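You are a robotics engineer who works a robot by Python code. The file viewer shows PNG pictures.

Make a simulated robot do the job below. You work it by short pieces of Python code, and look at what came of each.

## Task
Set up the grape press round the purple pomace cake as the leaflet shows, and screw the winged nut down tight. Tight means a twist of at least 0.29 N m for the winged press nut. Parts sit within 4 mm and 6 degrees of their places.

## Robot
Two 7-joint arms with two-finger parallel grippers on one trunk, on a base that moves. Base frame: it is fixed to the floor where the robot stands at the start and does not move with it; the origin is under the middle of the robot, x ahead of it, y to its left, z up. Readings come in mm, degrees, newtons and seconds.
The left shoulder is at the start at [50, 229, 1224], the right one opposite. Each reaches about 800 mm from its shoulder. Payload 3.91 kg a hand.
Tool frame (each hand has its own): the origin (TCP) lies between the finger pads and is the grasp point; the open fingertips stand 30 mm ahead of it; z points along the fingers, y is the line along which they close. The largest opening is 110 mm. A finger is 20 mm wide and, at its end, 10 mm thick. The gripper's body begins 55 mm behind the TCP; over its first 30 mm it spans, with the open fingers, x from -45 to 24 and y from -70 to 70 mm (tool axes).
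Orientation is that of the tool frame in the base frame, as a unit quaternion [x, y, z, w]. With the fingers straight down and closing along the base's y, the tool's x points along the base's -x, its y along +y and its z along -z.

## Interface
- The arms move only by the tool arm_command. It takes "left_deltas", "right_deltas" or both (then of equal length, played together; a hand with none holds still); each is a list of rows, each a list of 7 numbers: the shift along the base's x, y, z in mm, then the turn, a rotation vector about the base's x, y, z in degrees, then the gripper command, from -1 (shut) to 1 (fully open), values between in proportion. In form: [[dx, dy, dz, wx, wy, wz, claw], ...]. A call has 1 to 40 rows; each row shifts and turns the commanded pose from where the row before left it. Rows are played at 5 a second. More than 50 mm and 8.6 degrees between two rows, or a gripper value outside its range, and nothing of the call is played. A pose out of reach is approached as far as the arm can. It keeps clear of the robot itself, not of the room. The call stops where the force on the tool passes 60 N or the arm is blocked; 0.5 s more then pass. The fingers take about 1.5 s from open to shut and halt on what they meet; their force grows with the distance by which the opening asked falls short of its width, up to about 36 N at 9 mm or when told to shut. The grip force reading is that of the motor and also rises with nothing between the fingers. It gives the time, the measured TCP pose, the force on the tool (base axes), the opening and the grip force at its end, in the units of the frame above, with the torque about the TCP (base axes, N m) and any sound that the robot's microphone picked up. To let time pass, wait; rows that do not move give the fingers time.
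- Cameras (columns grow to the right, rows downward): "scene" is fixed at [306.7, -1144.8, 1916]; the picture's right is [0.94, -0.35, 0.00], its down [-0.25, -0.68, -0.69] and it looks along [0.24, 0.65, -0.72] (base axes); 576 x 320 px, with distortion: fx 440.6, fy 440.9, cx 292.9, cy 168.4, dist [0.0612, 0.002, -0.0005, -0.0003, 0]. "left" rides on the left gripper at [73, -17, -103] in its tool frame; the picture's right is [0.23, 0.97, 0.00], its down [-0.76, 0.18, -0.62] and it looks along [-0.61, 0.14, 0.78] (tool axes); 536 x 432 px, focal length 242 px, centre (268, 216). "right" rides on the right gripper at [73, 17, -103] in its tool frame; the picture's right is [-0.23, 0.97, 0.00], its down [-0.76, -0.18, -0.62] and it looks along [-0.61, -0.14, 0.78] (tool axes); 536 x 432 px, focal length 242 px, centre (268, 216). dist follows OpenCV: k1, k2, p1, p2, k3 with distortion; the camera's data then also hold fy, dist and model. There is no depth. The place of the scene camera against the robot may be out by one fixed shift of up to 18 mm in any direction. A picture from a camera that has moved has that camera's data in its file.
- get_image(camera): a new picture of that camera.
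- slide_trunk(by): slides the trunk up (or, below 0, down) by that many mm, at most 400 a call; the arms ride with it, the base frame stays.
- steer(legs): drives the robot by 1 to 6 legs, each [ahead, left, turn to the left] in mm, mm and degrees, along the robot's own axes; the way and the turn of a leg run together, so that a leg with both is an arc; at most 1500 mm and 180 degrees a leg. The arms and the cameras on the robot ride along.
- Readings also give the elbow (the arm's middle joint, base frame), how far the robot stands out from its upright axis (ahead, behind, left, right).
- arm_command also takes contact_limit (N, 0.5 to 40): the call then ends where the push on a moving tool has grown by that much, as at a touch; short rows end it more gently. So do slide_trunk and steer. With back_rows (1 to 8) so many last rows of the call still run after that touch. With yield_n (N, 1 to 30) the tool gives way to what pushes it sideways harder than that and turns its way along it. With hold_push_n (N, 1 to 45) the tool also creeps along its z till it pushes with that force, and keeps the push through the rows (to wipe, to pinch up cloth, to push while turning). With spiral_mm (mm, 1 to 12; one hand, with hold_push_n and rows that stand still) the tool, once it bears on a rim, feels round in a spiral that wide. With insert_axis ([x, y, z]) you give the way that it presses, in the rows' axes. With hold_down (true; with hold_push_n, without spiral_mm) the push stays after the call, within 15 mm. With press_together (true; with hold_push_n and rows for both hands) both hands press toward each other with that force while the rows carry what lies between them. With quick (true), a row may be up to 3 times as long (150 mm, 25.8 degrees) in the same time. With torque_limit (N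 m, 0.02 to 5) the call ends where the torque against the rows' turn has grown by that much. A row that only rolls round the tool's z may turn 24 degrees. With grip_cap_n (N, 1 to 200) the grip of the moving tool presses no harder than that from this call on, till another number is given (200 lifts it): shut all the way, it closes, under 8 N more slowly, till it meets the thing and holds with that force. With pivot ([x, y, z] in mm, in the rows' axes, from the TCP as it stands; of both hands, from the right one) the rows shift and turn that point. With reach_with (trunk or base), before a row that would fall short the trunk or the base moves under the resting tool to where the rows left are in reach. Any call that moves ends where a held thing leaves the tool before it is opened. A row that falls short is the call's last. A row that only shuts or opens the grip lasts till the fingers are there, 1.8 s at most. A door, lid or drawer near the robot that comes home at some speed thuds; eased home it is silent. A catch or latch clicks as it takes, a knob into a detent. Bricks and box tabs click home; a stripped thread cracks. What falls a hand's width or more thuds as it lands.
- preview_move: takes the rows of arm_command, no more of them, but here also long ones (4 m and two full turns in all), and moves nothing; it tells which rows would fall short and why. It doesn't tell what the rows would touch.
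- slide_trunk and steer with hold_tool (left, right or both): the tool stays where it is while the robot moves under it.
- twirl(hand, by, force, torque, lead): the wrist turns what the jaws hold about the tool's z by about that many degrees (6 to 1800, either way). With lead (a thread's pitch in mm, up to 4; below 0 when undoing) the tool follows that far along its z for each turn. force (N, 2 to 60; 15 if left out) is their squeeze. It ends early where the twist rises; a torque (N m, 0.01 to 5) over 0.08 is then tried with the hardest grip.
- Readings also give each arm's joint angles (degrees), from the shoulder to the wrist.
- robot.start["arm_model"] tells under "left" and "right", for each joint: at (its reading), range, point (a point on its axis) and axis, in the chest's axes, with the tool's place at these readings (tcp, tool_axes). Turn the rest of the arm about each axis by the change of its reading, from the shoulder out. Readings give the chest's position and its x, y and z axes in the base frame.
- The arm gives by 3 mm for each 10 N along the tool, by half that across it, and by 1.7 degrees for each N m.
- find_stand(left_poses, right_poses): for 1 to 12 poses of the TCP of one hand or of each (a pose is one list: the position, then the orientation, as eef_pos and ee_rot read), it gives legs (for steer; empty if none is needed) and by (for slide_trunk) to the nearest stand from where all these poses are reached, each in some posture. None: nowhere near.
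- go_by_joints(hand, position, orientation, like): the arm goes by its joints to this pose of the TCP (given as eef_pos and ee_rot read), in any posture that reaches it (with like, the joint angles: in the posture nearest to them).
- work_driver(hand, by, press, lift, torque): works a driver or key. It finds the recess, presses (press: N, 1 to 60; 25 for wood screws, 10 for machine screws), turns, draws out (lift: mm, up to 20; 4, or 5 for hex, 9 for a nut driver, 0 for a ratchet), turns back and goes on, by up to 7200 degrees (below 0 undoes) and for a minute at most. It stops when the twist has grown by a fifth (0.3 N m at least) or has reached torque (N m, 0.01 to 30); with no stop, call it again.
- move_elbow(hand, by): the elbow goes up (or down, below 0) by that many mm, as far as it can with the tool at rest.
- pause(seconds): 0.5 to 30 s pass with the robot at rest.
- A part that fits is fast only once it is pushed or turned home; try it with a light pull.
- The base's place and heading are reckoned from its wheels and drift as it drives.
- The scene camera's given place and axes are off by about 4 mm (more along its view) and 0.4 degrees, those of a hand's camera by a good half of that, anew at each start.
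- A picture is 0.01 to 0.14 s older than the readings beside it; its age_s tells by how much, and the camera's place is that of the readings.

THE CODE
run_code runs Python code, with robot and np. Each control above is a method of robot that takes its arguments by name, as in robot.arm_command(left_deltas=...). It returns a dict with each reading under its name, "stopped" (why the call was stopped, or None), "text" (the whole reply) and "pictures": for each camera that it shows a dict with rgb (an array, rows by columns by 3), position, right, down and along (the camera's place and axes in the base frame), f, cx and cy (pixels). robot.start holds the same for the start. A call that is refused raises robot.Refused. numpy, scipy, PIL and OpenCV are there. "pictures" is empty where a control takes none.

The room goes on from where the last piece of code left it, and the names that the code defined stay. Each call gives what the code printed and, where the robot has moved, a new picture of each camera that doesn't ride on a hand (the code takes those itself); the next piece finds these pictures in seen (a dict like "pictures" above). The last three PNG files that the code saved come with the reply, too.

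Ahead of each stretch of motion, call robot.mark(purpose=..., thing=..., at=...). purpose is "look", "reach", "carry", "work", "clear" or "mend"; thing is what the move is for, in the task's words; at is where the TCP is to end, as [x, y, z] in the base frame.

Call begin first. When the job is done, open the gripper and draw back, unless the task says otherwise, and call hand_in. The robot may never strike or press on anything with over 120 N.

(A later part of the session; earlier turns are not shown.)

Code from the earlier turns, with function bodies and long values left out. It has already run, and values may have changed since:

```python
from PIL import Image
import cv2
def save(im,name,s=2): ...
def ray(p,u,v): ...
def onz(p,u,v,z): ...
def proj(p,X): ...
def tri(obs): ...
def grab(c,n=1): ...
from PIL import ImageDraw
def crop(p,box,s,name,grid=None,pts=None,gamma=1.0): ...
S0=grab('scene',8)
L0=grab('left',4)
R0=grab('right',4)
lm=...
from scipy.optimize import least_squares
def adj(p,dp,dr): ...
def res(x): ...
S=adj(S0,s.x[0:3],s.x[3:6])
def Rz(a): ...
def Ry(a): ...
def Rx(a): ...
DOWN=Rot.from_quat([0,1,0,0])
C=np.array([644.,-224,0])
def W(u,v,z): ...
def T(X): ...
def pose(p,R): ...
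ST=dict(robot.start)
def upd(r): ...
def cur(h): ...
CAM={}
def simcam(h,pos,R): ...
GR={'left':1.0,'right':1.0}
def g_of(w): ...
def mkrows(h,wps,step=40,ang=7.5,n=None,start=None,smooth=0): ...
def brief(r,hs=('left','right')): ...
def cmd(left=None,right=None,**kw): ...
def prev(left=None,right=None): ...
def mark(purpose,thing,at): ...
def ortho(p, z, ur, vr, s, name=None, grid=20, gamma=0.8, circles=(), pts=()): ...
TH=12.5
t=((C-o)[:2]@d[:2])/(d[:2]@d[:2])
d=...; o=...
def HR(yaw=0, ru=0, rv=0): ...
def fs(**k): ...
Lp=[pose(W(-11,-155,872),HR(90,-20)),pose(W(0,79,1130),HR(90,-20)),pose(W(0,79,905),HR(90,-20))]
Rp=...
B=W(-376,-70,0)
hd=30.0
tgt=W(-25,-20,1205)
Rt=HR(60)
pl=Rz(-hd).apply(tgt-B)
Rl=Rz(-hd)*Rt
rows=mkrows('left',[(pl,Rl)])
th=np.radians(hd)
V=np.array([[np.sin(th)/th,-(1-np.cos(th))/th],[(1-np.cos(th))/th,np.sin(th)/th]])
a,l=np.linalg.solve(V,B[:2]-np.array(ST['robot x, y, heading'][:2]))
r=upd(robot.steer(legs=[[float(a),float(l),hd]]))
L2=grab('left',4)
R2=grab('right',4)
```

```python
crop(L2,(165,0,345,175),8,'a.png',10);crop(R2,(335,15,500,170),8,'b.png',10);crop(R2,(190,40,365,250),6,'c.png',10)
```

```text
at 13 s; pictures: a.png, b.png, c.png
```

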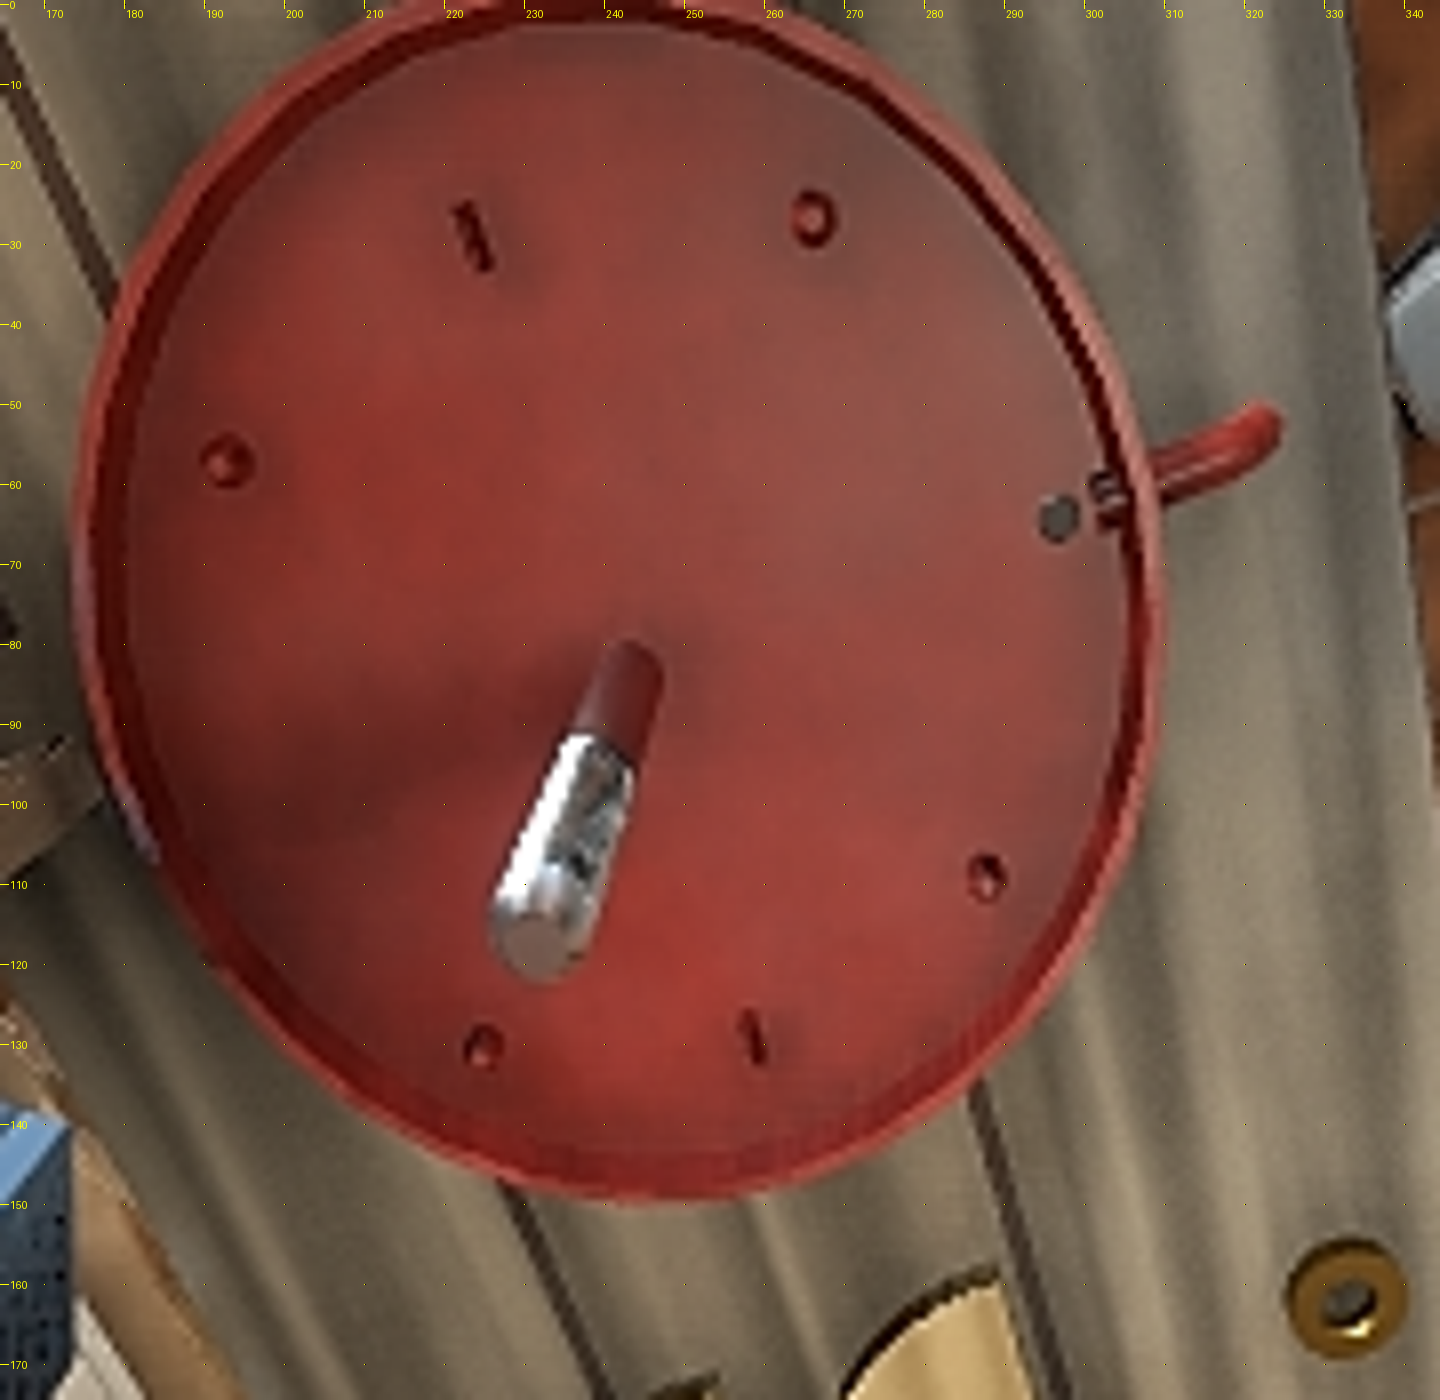

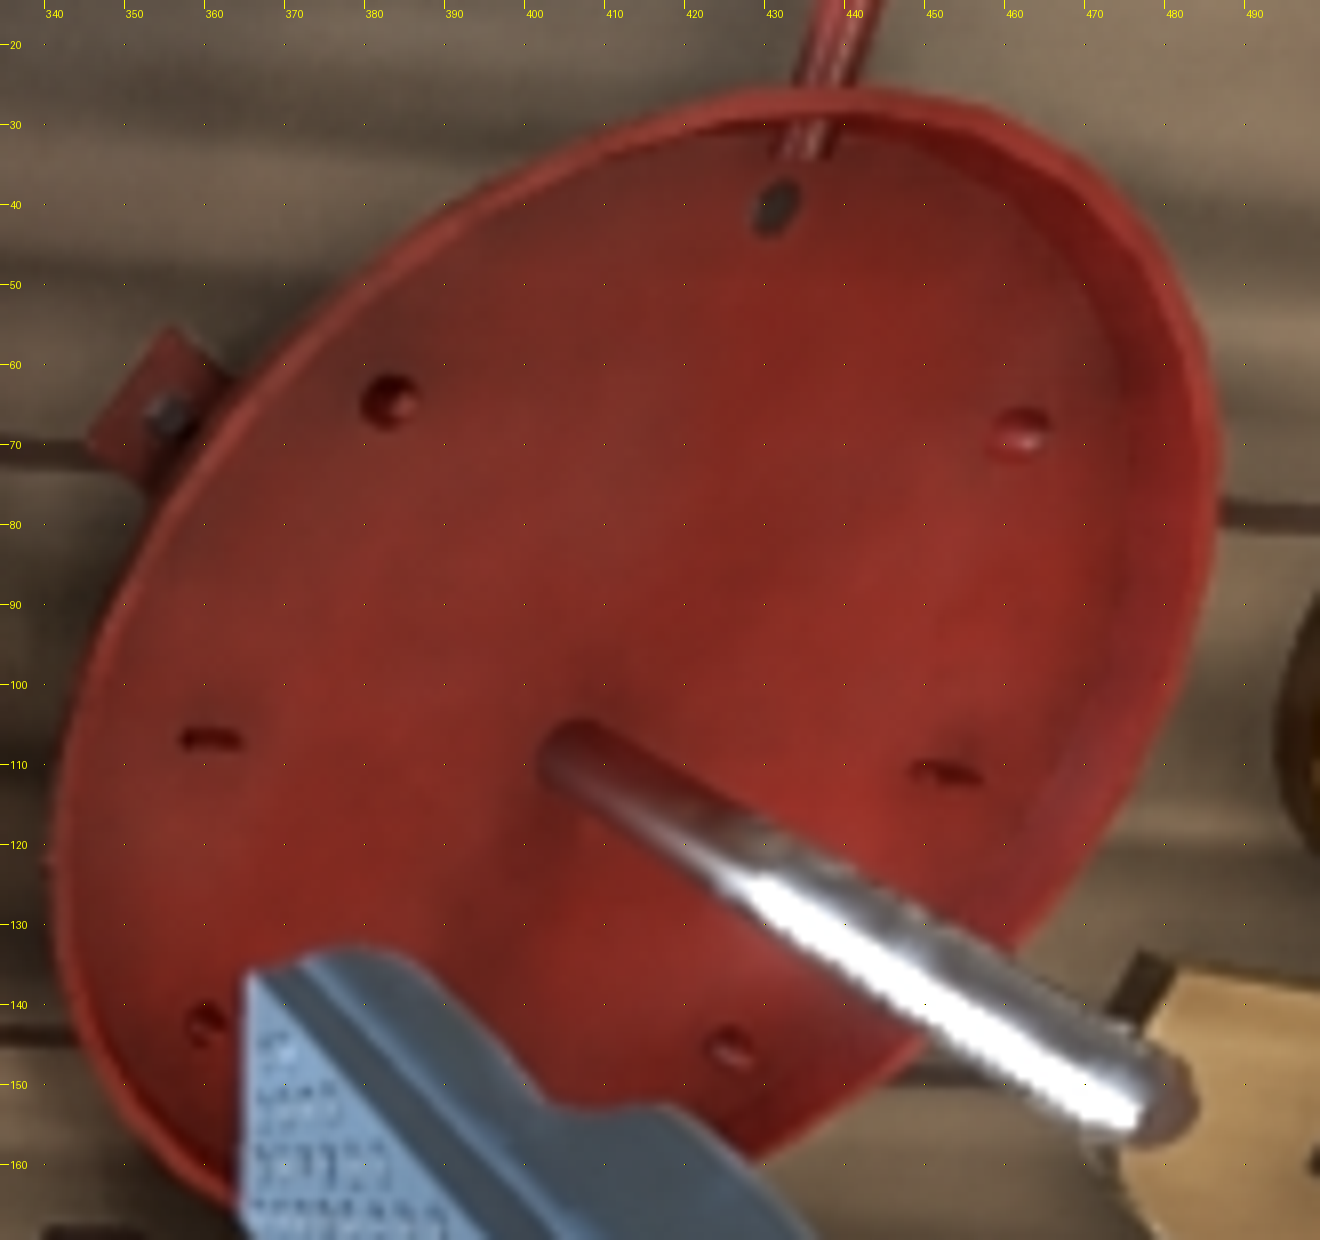

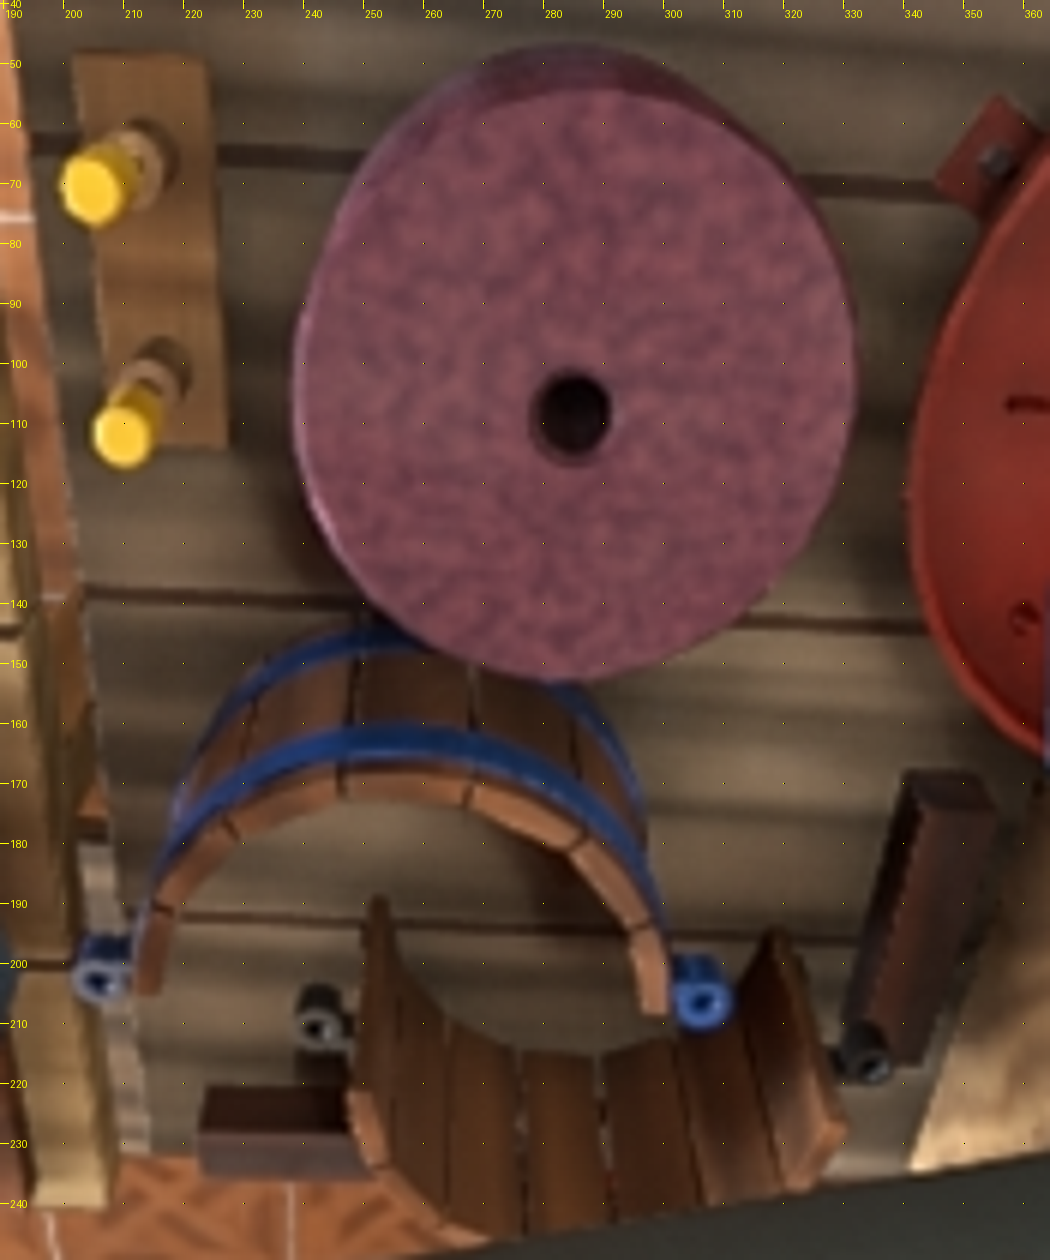

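```python
VIEWS={}  # name -> (picture, cam, stand)
def reg(name,p,cam,stand): VIEWS[name]=(p,cam,stand)
reg('S0',S0,'scene',0);reg('L0',L0,'left',0);reg('R0',R0,'right',0);reg('L2',L2,'left',1);reg('R2',R2,'right',1)
OBS={}
def ob(view,**k):
    for n_,uv in k.items(): OBS.setdefault(n_,{})[view]=uv
for k,o in lm.items():
    for p,u,v in o: ob({id(S0):'S0',id(L0):'L0',id(R0):'R0'}[id(p)],**{k:(u,v)})
ob('S0',tip=(296.1,143.3),blueL=(372.4,180.5),blueR=(418.7,224.7),blackL=(367.3,166),blackR=(408.6,207.7),pin1=(351,264.6),pin2=(368,253.8))
ob('L0',cFR=(140.3,142.8),cFL=(204,143.6),cBL=(212.4,196.3))
ob('L2',drain=(296.8,64.2),tip=(231.6,117.8),cFR=(266,26.8),cBR=(192.6,57.3),cFL=(287.9,109.5),cBL=(224.6,130.8),washer=(333.1,162.4),green=(330,200.8),blueL=(69.7,8.3),blackL=(92.7,73.8))
ob('R2',drain=(431.4,40.4),tip=(480,153),cFR=(383.7,64.9),cFL=(462.6,69),cBL=(426.1,146),cBR=(360.5,142.8),cake=(284.8,108.7),bolt=(355.5,66.3),pin1=(204.3,71.2),pin2=(209.8,112.2),blueL=(306.4,206.5),blueR=(206,203),blackL=(333.7,217),blackR=(242.3,210.7))
CUR_STAND=1
def camcorr(p,dp,dr):
    M=np.stack([p['right'],p['down'],p['along']],1)
    return adj(p,M@dp,M@dr)
def standcorr(p,s3):
    R=Rz(s3[2]); q=dict(p); q['position']=C+R.apply(np.array(p['position'])-C)+[s3[0],s3[1],0]
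    for k in('right','down','along'): q[k]=R.apply(p[k])
    return q
CC={};LM={};FIX={}
def bundle(extra=None,verbose=True):
    keys=[k for k in OBS if len(OBS[k])>1]; vs=list(VIEWS); stands=sorted({v[2] for v in VIEWS.values()}-{CUR_STAND})
    ci={'scene':0,'left':6,'right':12}; ns=18+3*len(stands); nv=ns+6*len(vs)
    def cams(x):
        o={}
        for i,nm in enumerate(vs):
            p,c,st=VIEWS[nm]; e=x[ns+6*i:ns+6*i+6]
            q=camcorr(p,x[ci[c]:ci[c]+3]+e[:3],x[ci[c]+3:ci[c]+6]+e[3:])
            if st!=CUR_STAND: j=18+3*stands.index(st); q=standcorr(q,x[j:j+3])
            o[nm]=q
        return o
    def res(x):
        cs=cams(x)
        r=[x[0:3]/10,x[3:6]/.3,x[6:9]/1.5,x[9:12]/.22,x[12:15]/1.5,x[15:18]/.22,(x[18:ns].reshape(-1,3)/[8,8,.8]).ravel(),(x[ns:nv].reshape(-1,6)/[.3,.3,.3,.05,.05,.05]).ravel()]
        L={k:x[nv+3*i:nv+3*i+3] for i,k in enumerate(keys)}
        for nm in vs:
            ks=[k for k in keys if nm in OBS[k]]
            if ks: r.append(((proj(cs[nm],np.array([L[k] for k in ks]))-np.array([OBS[k][nm] for k in ks]))/.35).ravel())
        if extra: r.append(np.ravel(extra(L)))
        return np.concatenate(r)
    x0=np.r_[np.zeros(nv),np.concatenate([tri([(VIEWS[v][0],*uv) for v,uv in OBS[k].items()])[0] for k in keys])]
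    s=least_squares(res,x0,loss='soft_l1',f_scale=2); x=s.x
    cov=np.linalg.inv(s.jac.T@s.jac); sd=np.sqrt(np.diag(cov))
    for c in ci: CC[c]=x[ci[c]:ci[c]+6]
    FIX.update(cams(x))
    print('cost',round(s.cost,1),{c:CC[c].round(2).tolist() for c in CC},'stands',x[18:ns].round(2))
    for i,k in enumerate(keys):
        LM[k]=x[nv+3*i:nv+3*i+3]
        if verbose: print(k,T(LM[k]),'sd',sd[nv+3*i:nv+3*i+3].round(1),{v:round(float(np.linalg.norm(proj(FIX[v],LM[k])[0]-uv)),1) for v,uv in OBS[k].items()})
def cg(c,n=3):
    p=grab(c,n); q=camcorr(p,CC[c][:3],CC[c][3:]); q['raw']=p
    if c=='scene':
        q=dict(FIX['S0']); q['rgb']=p['rgb']
    return q
bundle()
```

```text
cost 26.7 {'scene': [-6.76, 2.05, -6.44, -0.26, -0.13, 0.09], 'left': [3.22, -0.41, -1.18, -0.19, -0.09, -0.01], 'right': [-0.43, 2.26, 3.58, -0.1, -0.06, 0.1]} stands [ 4.46 -1.01 -0.43]
corner [-175.6  391.8  757.6] sd [2.9 4.2 5.6] {'S0': 0.4, 'L0': 0.4, 'R0': 0.5}
green [-106.1  338.4  770.9] sd [2.4 3.7 5. ] {'S0': 0.2, 'L0': 0.1, 'R0': 0.2, 'L2': 0.3}
washer [-133.1  226.   770.4] sd [2.2 2.9 4.7] {'S0': 0.4, 'L0': 0.3, 'R0': 0.5, 'L2': 0.1}
drain [-98.4  -6.1 800.9] sd [1.6 1.6 4.1] {'S0': 0.2, 'L0': 0.2, 'R0': 0.1, 'L2': 0.2, 'R2': 0.2}
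nut [-139.  -276.7  788.8] sd [1.7 1.9 4.2] {'S0': 0.2, 'L0': 0.1, 'R0': 0.0}
cake [  -3.  -238.3  867.5] sd [1.5 1.4 3.7] {'S0': 0.1, 'L0': 0.5, 'R2': 0.3}
bolt [ -55.4 -109.8  770.7] sd [1.5 1.5 4.5] {'S0': 0.1, 'R0': 0.3, 'R2': 0.2}
pin2 [  13.2 -365.   843.1] sd [1.7 2.  4. ] {'S0': 0.3, 'L0': 0.5, 'R2': 0.2}
tip [   4.2   -5.7 1000.9] sd [1.4 1.6 2.9] {'S0': 1.3, 'L2': 0.4, 'R2': 0.4}
blueL [ 181.4 -179.4  879.4] sd [2.4 1.4 3.8] {'S0': 0.1, 'L2': 0.1, 'R2': 0.1}
blueR [ 179.9 -384.6  880.4] sd [2.8 2.1 4. ] {'S0': 0.0, 'R2': 0.0}
blackL [ 223.3 -108.9  859. ] sd [2.7 1.7 4.1] {'S0': 0.3, 'L2': 0.1, 'R2': 0.3}
blackR [ 212.8 -313.5  860.3] sd [3.2 1.9 4.5] {'S0': 0.3, 'R2': 0.2}
pin1 [ -48.1 -366.4  844.9] sd [1.6 2.1 4.1] {'S0': 0.3, 'R2': 0.2}
cFR [-63.2 -74.  806.3] sd [1.5 1.4 4.1] {'L0': 0.1, 'L2': 0.2, 'R2': 0.3}
cFL [-62.2  61.8 805.7] sd [1.6 1.9 4.2] {'L0': 0.1, 'L2': 0.2, 'R2': 0.1}
cBL [ 73.9  60.5 805.5] sd [1.7 2.1 4.3] {'L0': 0.2, 'L2': 0.4, 'R2': 0.2}
cBR [ 71.7 -75.7 807.1] sd [1.8 1.6 4.6] {'L2': 0.1, 'R2': 0.1}
at 13 s; pictures: none, as the robot has not moved
```

```python
mark('reach','pomace cake',cur('left')[0]-[0,0,125])
r=upd(robot.slide_trunk(by=-125)); brief(r); print(r['chest position'],r['stands out'],r['robot x, y, heading'])
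L3=grab('left',4);R3=grab('right',4); reg('L3',L3,'left',1);reg('R3',R3,'right',1)
def corr(p,c): return camcorr(p,CC[c][:3],CC[c][3:])
def lmpts(p,c): return proj(corr(p,c),np.array(list(LM.values())))
crop(L3,(130,0,380,215),6,'a.png',10);crop(R3,(345,0,536,200),7,'b.png',10);crop(R3,(160,20,370,275),5,'c.png',10)
```

```text
stopped: None t 14.9
  left T [ -40.2   -8.7 1082.3] rot [ 0.3  0.3 58. ] F [-0.6 -0.2 -0.6] M [-0.01 -0.02  0.  ] w 110.2 gf 0.0 q [122.   6. -92.  92. -58.  90. -51.]
  right T [ -39.9 -267.6 1054.3] rot [ 0.1  0.1 15.5] F [ 0.7 -0.2 -0.6] M [ 0.03  0.04 -0.02] w 110.0 gf 0.0 q [  -2.  110.   27.  132.  -58.   94. -132.]
  extra {'stops so far': 1}
[269.8, -355.1, 1099.5] [407.0, 295.0, 295.0, 589.0] [268.6, -355.6, 28.2]
at 15 s; pictures: scene, a.png, b.png, c.png
```

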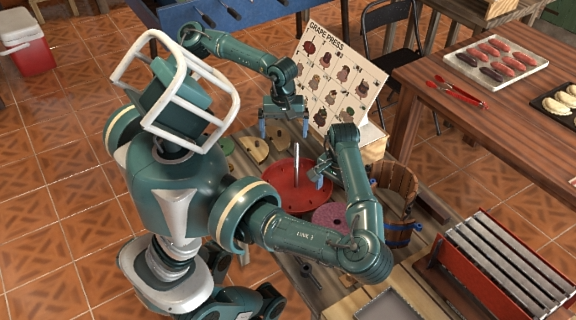

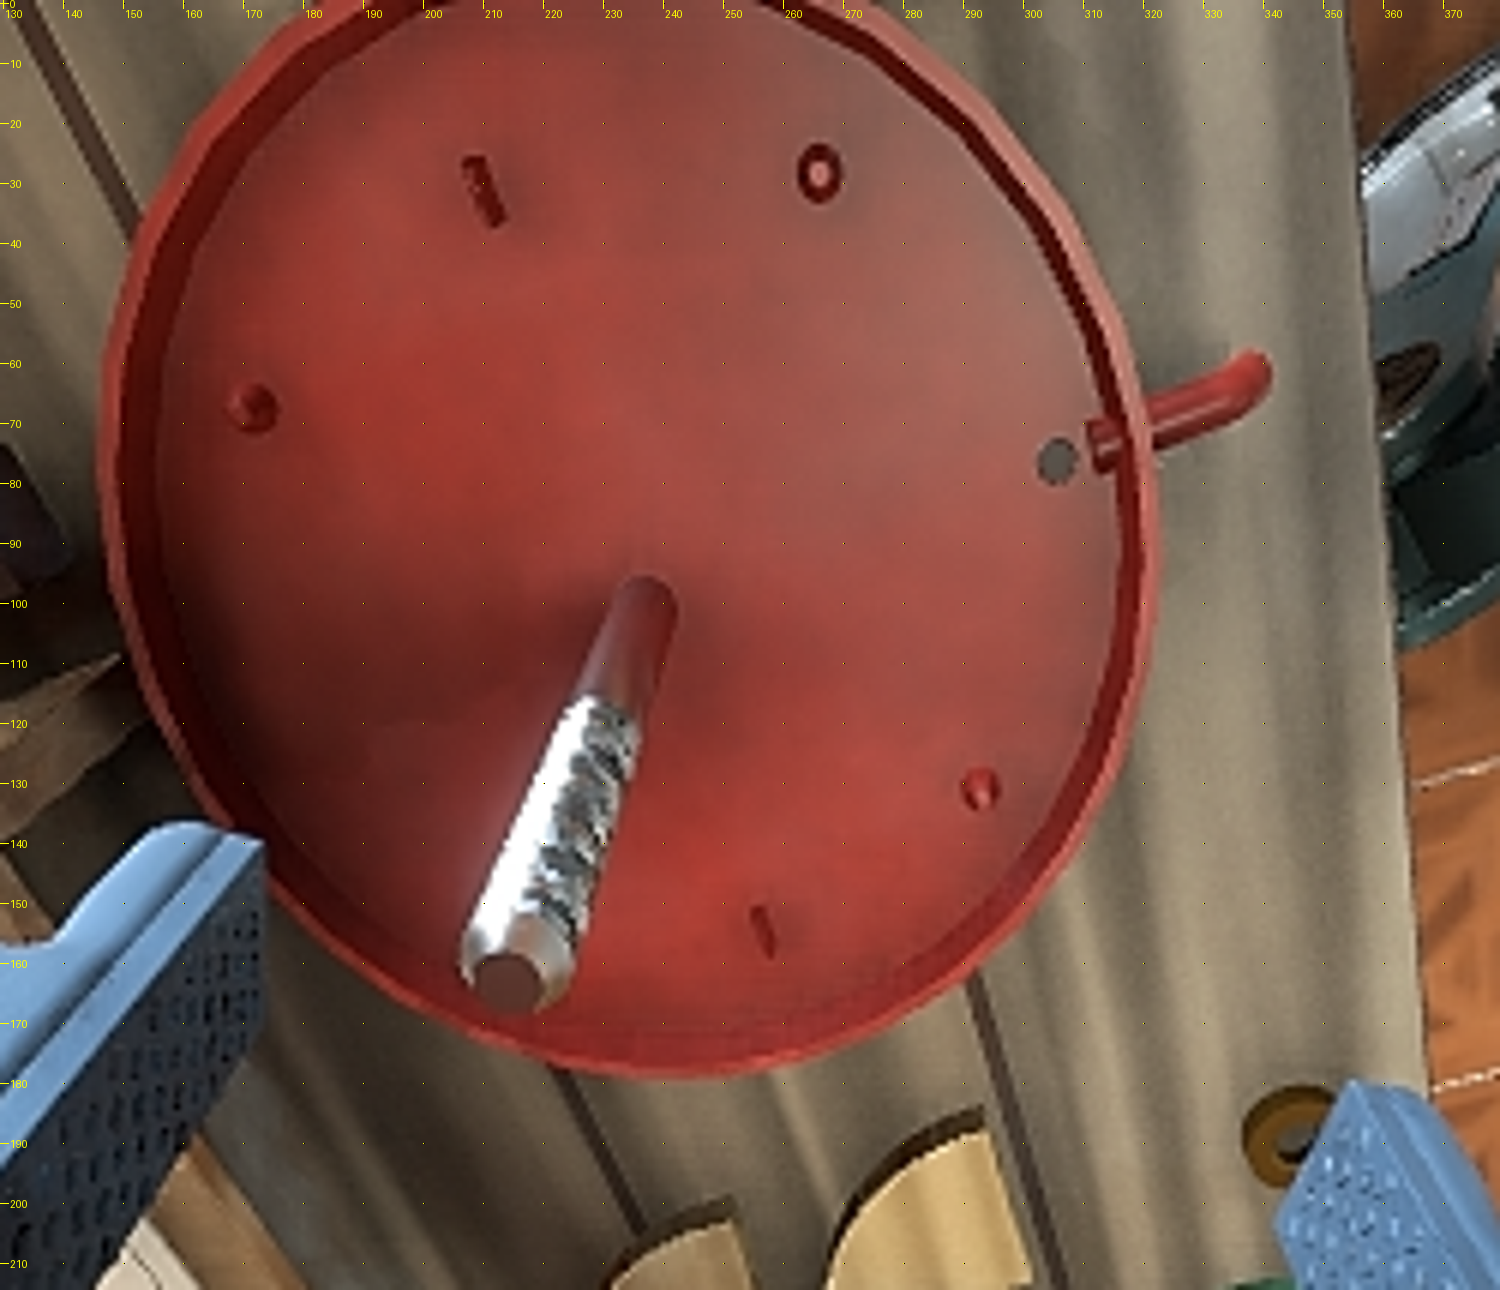

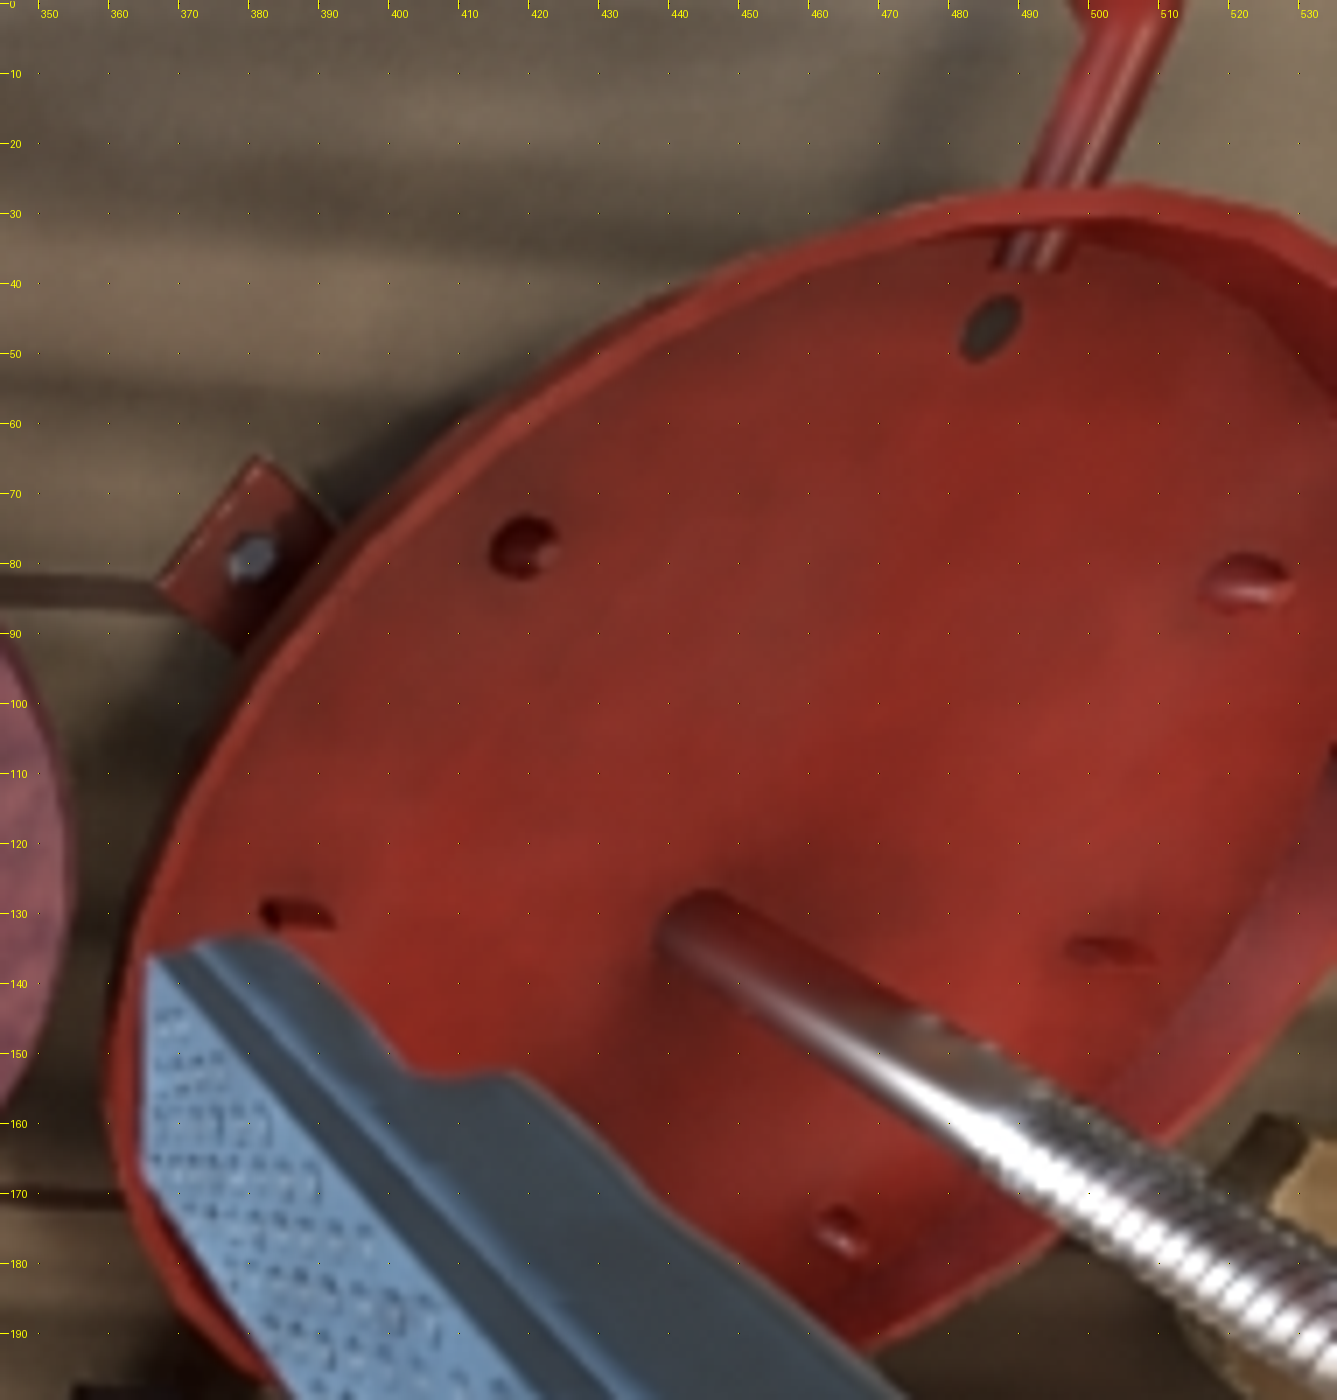

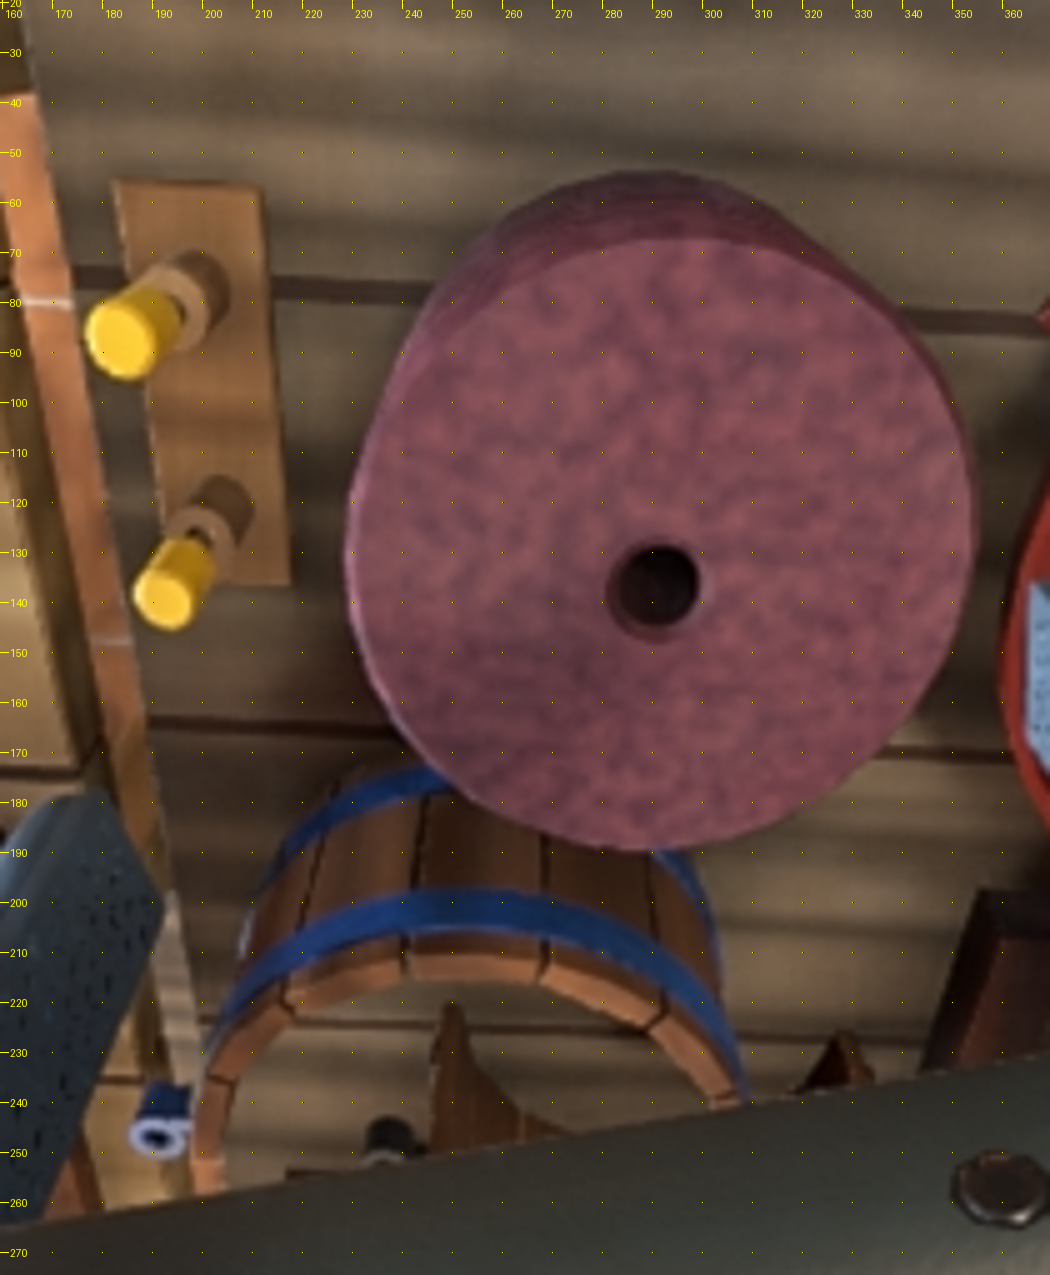

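```python
ob('L3',drain=(305.6,76.4),tip=(213.9,163.3),cFR=(266,28.3),cBR=(171.5,67.5),cFL=(293.1,131.2))
ob('R3',drain=(486,46.4),cFR=(420.3,78),cFL=(523.5,83.3),cBL=(465,176),bolt=(380.6,79.2),cake=(290.3,138),pin1=(183.7,87.4),pin2=(192.2,139.2),blueR=(191,247.2))
del OBS['tip']['S0']
FT={'left':[((1,-1),(173.3,140)),((-1,-1),(173,171)),((1,1),(354.3,179.5)),((-1,1),(341.7,203.3))],
    'right':[((1,1),(365.3,136.3)),((-1,1),(365,167.5)),((1,-1),(180,177)),((-1,-1),(192.5,200.5))]}
for h,p in (('left',L3),('right',R3)):
    pos,R=cur(h); print(h,R.inv().apply(p['position']-pos).round(1))
CAM['left']['position']=np.array([73,-17,-103.]);CAM['right']['position']=np.array([73,17,-103.])
for h in FT:
    c0=dict(CAM[h],f=241.5,cx=268.,cy=216.)
    for c in (c0,corr(c0,h)): print(h,[onz(c,*uv,30).round(1).tolist() for s_,uv in FT[h]])
bundle()
for h in FT:
    c0=dict(CAM[h],f=241.5,cx=268.,cy=216.)
    for c in (corr(c0,h),): print(h,[onz(c,*uv,30).round(1).tolist() for s_,uv in FT[h]])
```

```text
left [  73.9  -17.7 -103.6]
right [  73.1   18.4 -102.1]
left [[10.8, -57.3, 30.0], [-9.3, -57.6, 30.0], [10.6, 53.3, 30.0], [-8.3, 53.2, 30.0]]
left [[11.7, -54.8, 30.0], [-8.6, -55.2, 30.0], [11.4, 56.5, 30.0], [-7.6, 56.4, 30.0]]
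right [[12.9, 58.8, 30.0], [-6.8, 59.0, 30.0], [12.6, -53.3, 30.0], [-5.8, -53.1, 30.0]]
right [[9.4, 57.0, 30.0], [-10.2, 57.1, 30.0], [9.3, -54.1, 30.0], [-8.9, -53.9, 30.0]]
cost 32.6 {'scene': [-3.21, 6.33, -9.82, -0.2, -0.19, 0.1], 'left': [3.46, 0.1, -0.45, -0.06, -0.21, -0.07], 'right': [-1.41, 2.71, 3.23, -0.03, -0.19, 0.06]} stands [ 4.29 -0.07 -0.46]
corner [-175.4  392.6  754.8] sd [2.3 3.  4.2] {'S0': 0.4, 'L0': 0.3, 'R0': 0.4}
green [-105.5  338.9  767.8] sd [2.  2.5 3.5] {'S0': 0.2, 'L0': 0.1, 'R0': 0.3, 'L2': 0.4}
washer [-132.7  226.1  767.3] sd [1.8 2.  3.2] {'S0': 0.4, 'L0': 0.3, 'R0': 0.5, 'L2': 0.2}
drain [-98.3  -6.9 798.5] sd [1.4 1.3 2.5] {'S0': 0.1, 'L0': 0.3, 'R0': 0.0, 'L2': 0.2, 'R2': 0.1, 'L3': 0.3, 'R3': 0.1}
nut [-139.1 -279.2  786.6] sd [1.6 1.5 2.7] {'S0': 0.1, 'L0': 0.1, 'R0': 0.0}
cake [  -2.3 -240.3  865.6] sd [1.4 1.2 2.3] {'S0': 0.3, 'L0': 0.5, 'R2': 0.5, 'R3': 0.2}
bolt [ -54.9 -111.   768.6] sd [1.4 1.4 3. ] {'S0': 0.3, 'R0': 0.5, 'R2': 0.2, 'R3': 0.3}
pin2 [  13.6 -367.8  841.2] sd [1.6 1.5 2.6] {'S0': 0.3, 'L0': 0.4, 'R2': 0.2, 'R3': 0.1}
tip [   5.    -6.6 1000.6] sd [1.4 1.4 2.2] {'L2': 0.4, 'R2': 0.6, 'L3': 0.7}
blueL [ 183.3 -181.   876.7] sd [2.1 1.3 2.7] {'S0': 0.1, 'L2': 0.1, 'R2': 0.2}
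blueR [ 181.1 -387.4  878.4] sd [2.3 1.6 2.6] {'S0': 0.1, 'R2': 0.1, 'R3': 0.0}
blackL [ 225.4 -110.1  856.1] sd [2.4 1.5 3. ] {'S0': 0.2, 'L2': 0.1, 'R2': 0.3}
blackR [ 214.3 -316.   858. ] sd [2.8 1.7 3.5] {'S0': 0.1, 'R2': 0.1}
pin1 [ -48.  -368.5  841. ] sd [1.5 1.5 2.8] {'S0': 0.1, 'R2': 0.6, 'R3': 0.4}
cFR [-63.  -75.1 804.2] sd [1.3 1.2 2.4] {'L0': 0.0, 'L2': 0.1, 'R2': 0.2, 'L3': 0.2, 'R3': 0.1}
cFL [-61.9  61.  803.6] sd [1.4 1.5 2.5] {'L0': 0.1, 'L2': 0.3, 'R2': 0.1, 'L3': 0.3, 'R3': 0.0}
cBL [ 74.6  59.9 803.1] sd [1.6 1.6 2.6] {'L0': 0.2, 'L2': 0.6, 'R2': 0.1, 'R3': 0.2}
cBR [ 72.6 -76.6 803.6] sd [1.7 1.3 3.2] {'L2': 0.4, 'R2': 0.1, 'L3': 0.3}
left [[11.2, -54.7, 30.0], [-9.0, -55.1, 30.0], [11.1, 56.3, 30.0], [-7.9, 56.1, 30.0]]
right [[9.5, 55.8, 30.0], [-10.1, 55.9, 30.0], [9.4, -55.7, 30.0], [-8.9, -55.5, 30.0]]
at 15 s; pictures: none, as the robot has not moved
```

```python
def bundle(extra=None,verbose=True):
    keys=[k for k in OBS if len(OBS[k])>1]; vs=list(VIEWS); stands=sorted({v[2] for v in VIEWS.values()}-{CUR_STAND})
    ci={'scene':0,'left':6,'right':12}; ns=18+3*len(stands); nv=ns+6*len(vs)
    def cams(x):
        o={}
        for i,nm in enumerate(vs):
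            p,c,st=VIEWS[nm]; e=x[ns+6*i:ns+6*i+6]
            q=camcorr(p,x[ci[c]:ci[c]+3]+e[:3],x[ci[c]+3:ci[c]+6]+e[3:])
            if st!=CUR_STAND: j=18+3*stands.index(st); q=standcorr(q,x[j:j+3])
            o[nm]=q
        return o
    def res(x):
        cs=cams(x)
        r=[x[0:3]/10,x[3:6]/.3,x[6:9]/2,x[9:12]/.22,x[12:15]/2,x[15:18]/.22,(x[18:ns].reshape(-1,3)/[8,8,.8]).ravel(),(x[ns:nv].reshape(-1,6)/[.5,.5,.5,.07,.07,.07]).ravel()]
        for h in FT:
            c=camcorr(dict(CAM[h],f=241.5,cx=268.,cy=216.),x[ci[h]:ci[h]+3],x[ci[h]+3:ci[h]+6])
            r.append(((proj(c,np.array([[s_[0]*9.7,s_[1]*55.3,30] for s_,uv in FT[h]]))-np.array([uv for s_,uv in FT[h]]))/1.0).ravel())
        L={k:x[nv+3*i:nv+3*i+3] for i,k in enumerate(keys)}
        for nm in vs:
            ks=[k for k in keys if nm in OBS[k]]
            if ks: r.append(((proj(cs[nm],np.array([L[k] for k in ks]))-np.array([OBS[k][nm] for k in ks]))/.35).ravel())
        r.append(((L['cFR']+L['cFL']+L['cBL']+L['cBR'])/4-L['tip'])[:2]/.4)
        if extra: r.append(np.ravel(extra(L)))
        return np.concatenate(r)
    x0=np.r_[np.zeros(nv),np.concatenate([tri([(VIEWS[v][0],*uv) for v,uv in OBS[k].items()])[0] for k in keys])]
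    s=least_squares(res,x0,loss='soft_l1',f_scale=2,x_scale='jac',ftol=1e-5); x=s.x
    cov=np.linalg.inv(s.jac.T@s.jac); sd=np.sqrt(np.diag(cov))
    for c in ci: CC[c]=x[ci[c]:ci[c]+6]
    FIX.update(cams(x))
    print('cost',round(s.cost,1),{c:CC[c].round(2).tolist() for c in CC},'stands',x[18:ns].round(2))
    for i,k in enumerate(keys):
        LM[k]=x[nv+3*i:nv+3*i+3]
        if verbose: print(k,T(LM[k]),'sd',sd[nv+3*i:nv+3*i+3].round(1),{v:round(float(np.linalg.norm(proj(FIX[v],LM[k])[0]-uv)),1) for v,uv in OBS[k].items()})
bundle(verbose=False)
C=np.r_[LM['tip'][:2],0]
d=LM['cBL']+LM['cBR']-LM['cFL']-LM['cFR']; d2=LM['cBL']+LM['cFL']-LM['cBR']-LM['cFR']; d3=LM['tip']-LM['drain']
print(np.degrees(np.arctan2(d[1],d[0])),np.degrees(np.arctan2(d2[1],d2[0]))-90,np.degrees(np.arctan2(d3[1],d3[0])))
TH=12.2
for k in LM: print(k,T(LM[k]))
ck=T(LM['cake'])
ortho(FIX['R3'],ck[2],(-100,120),(-390,-130),5,'a.png',20,circles=[(ck[0],ck[1],74),(ck[0],ck[1],11)])
ortho(FIX['L3'],LM['tip'][2]-4,(-30,30),(-30,30),12,'b.png',5,circles=[(0,0,8)])
```

```text
cost 32.9 {'scene': [-0.66, 7.78, -12.37, -0.15, -0.21, 0.17], 'left': [2.2, 0.65, 0.43, -0.14, -0.12, 0.02], 'right': [-1.73, 2.55, 4.34, -0.01, -0.1, 0.15]} stands [ 2.73  1.51 -0.46]
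11.89875499305141 11.822981224801126 12.17560798296499
corner [-183.   400.   753.7]
green [-112.8  346.5  766.9]
washer [-139.6  233.4  766.2]
drain [-103.9    0.   796.9]
nut [-143.3 -273.   784.2]
cake [  -6.3 -233.8  863.5]
bolt [ -59.9 -104.   766.5]
pin2 [  10.2 -361.6  838.6]
tip [   0.     0.  1000.1]
blueL [ 179.5 -173.3  874.6]
blueR [ 178.1 -380.4  876.2]
blackL [ 221.3 -102.   854.1]
blackR [ 211.2 -308.6  855.7]
pin1 [ -51.7 -362.5  839. ]
cFR [-68.2 -68.2 802.3]
cFL [-67.7  68.3 802.2]
cBL [ 69.1  67.8 801.7]
cBR [ 67.7 -69.1 802.2]
at 15 s; pictures: a.png, b.png
```

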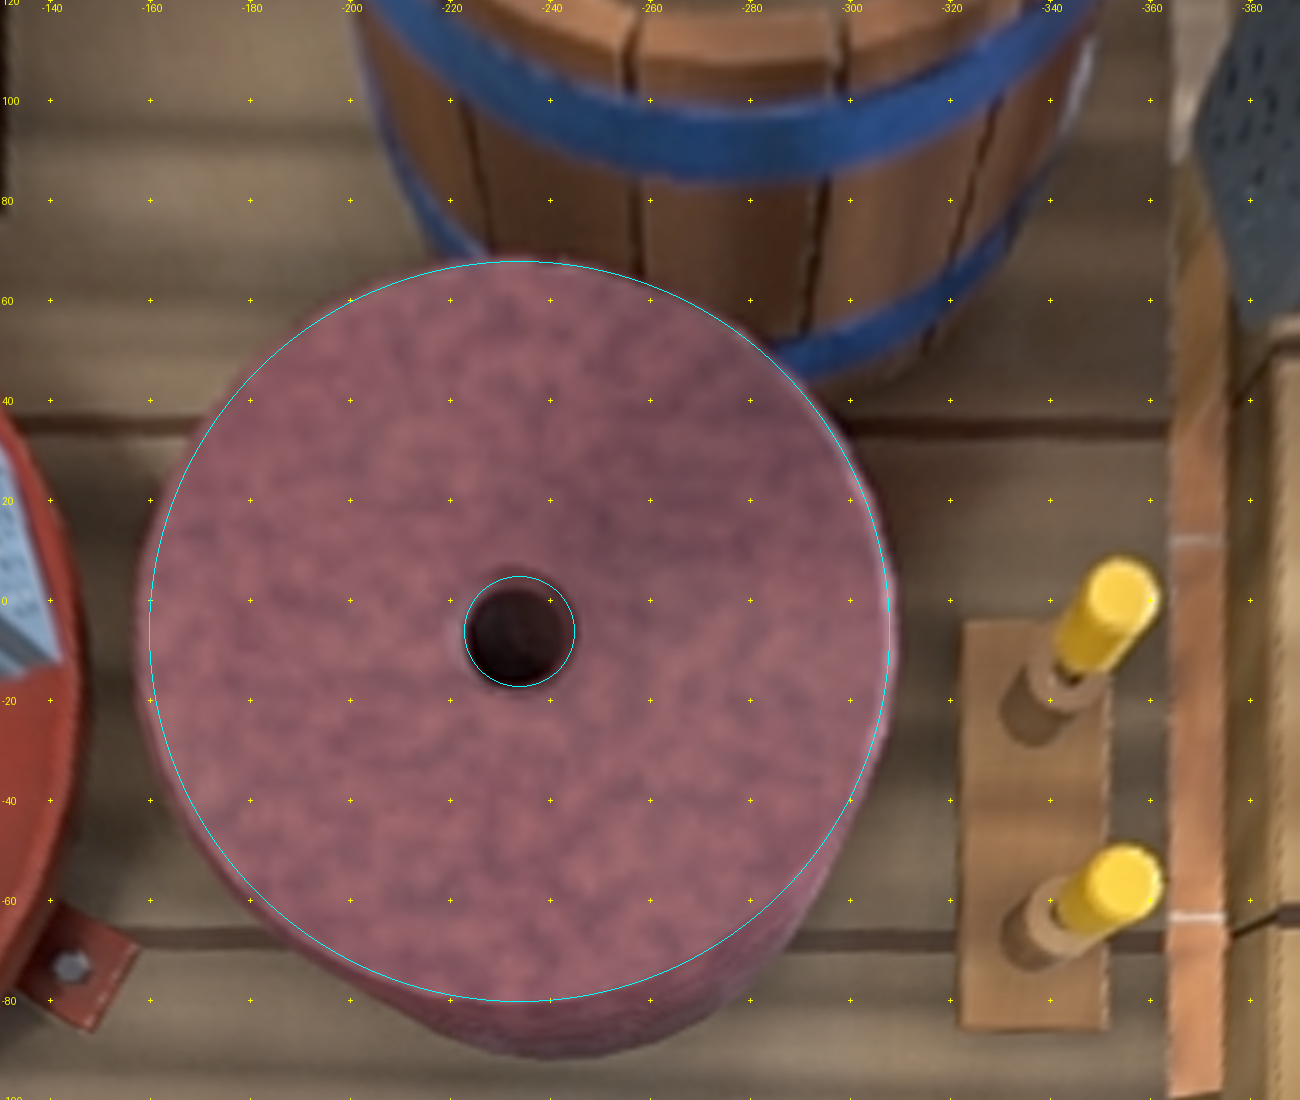

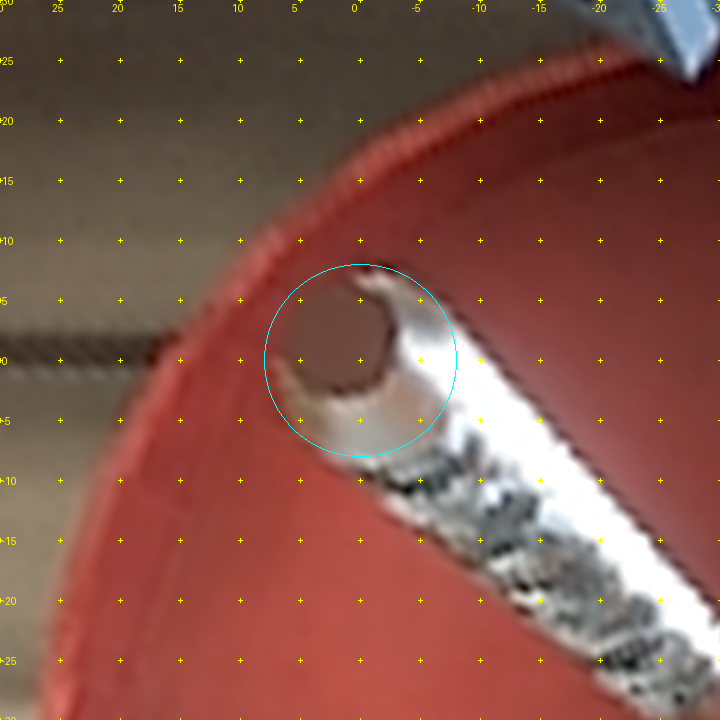

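```python
TH=12.0
pts=[]
for base in ([283.1,-306.2,1178.2],[409.8,-73.6,1199.7]):
  for z in range(0,240,30):
    for x in (-90,-60,-30,0,30,60): pts.append(np.array(base)+[x,0,z])
crop(S0,(120,0,230,185),7,'a.png',pts=proj(S,np.array(pts)))
ck=T(LM['cake']); print(ck)
AX=10; OPEN=84
def cakeposes(c,zc,gap=0,tl=20,tr=25):
    out=[]
    for sgn,t in ((1,tl),(-1,tr)):
        R=Rz(TH+AX)*Rx(-sgn*t)*Rz(sgn*90)*DOWN
        a=np.radians(t); dist=np.sqrt(76**2-(OPEN/2)**2)+10*np.cos(a)+30*np.sin(a)+gap
        p=W(c[0],c[1],zc+30*np.cos(a)-10*np.sin(a))+Rz(TH+AX).apply([0,sgn*dist,0])
        out.append((p,R))
    return out
(gl,gr)=cakeposes(ck,841.5); print(T(gl[0]),Rz(-TH).apply(gl[1].as_matrix().T).round(2),T(gr[0]),Rz(-TH).apply(gr[1].as_matrix().T).round(2))
g=g_of(OPEN)
def onerow(h,poses,g=None):
    p,R=cur(h); rows=[]
    for q,Q in poses:
        rows.append(list(map(float,np.r_[q-p,(Q*R.inv()).as_rotvec(degrees=True),GR[h] if g is None else g]))); p,R=q,Q
    return rows
seq=[cakeposes(ck,1020,10),cakeposes(ck,841.5,10),cakeposes(ck,841.5,-2),cakeposes(ck,1110,-2),cakeposes([0,0],1110,-2),cakeposes([0,0],883,-2)]
r=prev(left=onerow('left',[s_[0] for s_ in seq],g),right=onerow('right',[s_[1] for s_ in seq],g))
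```

```text
[  -5.5 -233.8  863.5]
[ -19.9 -152.1  866.3] [[ 0.16 -0.93  0.34]
 [-0.98 -0.17 -0.  ]
 [ 0.06 -0.34 -0.94]] [   9.3 -317.6  864.5] [[-0.16  0.89  0.42]
 [ 0.98  0.17  0.  ]
 [-0.07  0.42 -0.91]]
every row is in reach
at 15 s; pictures: scene, a.png
```

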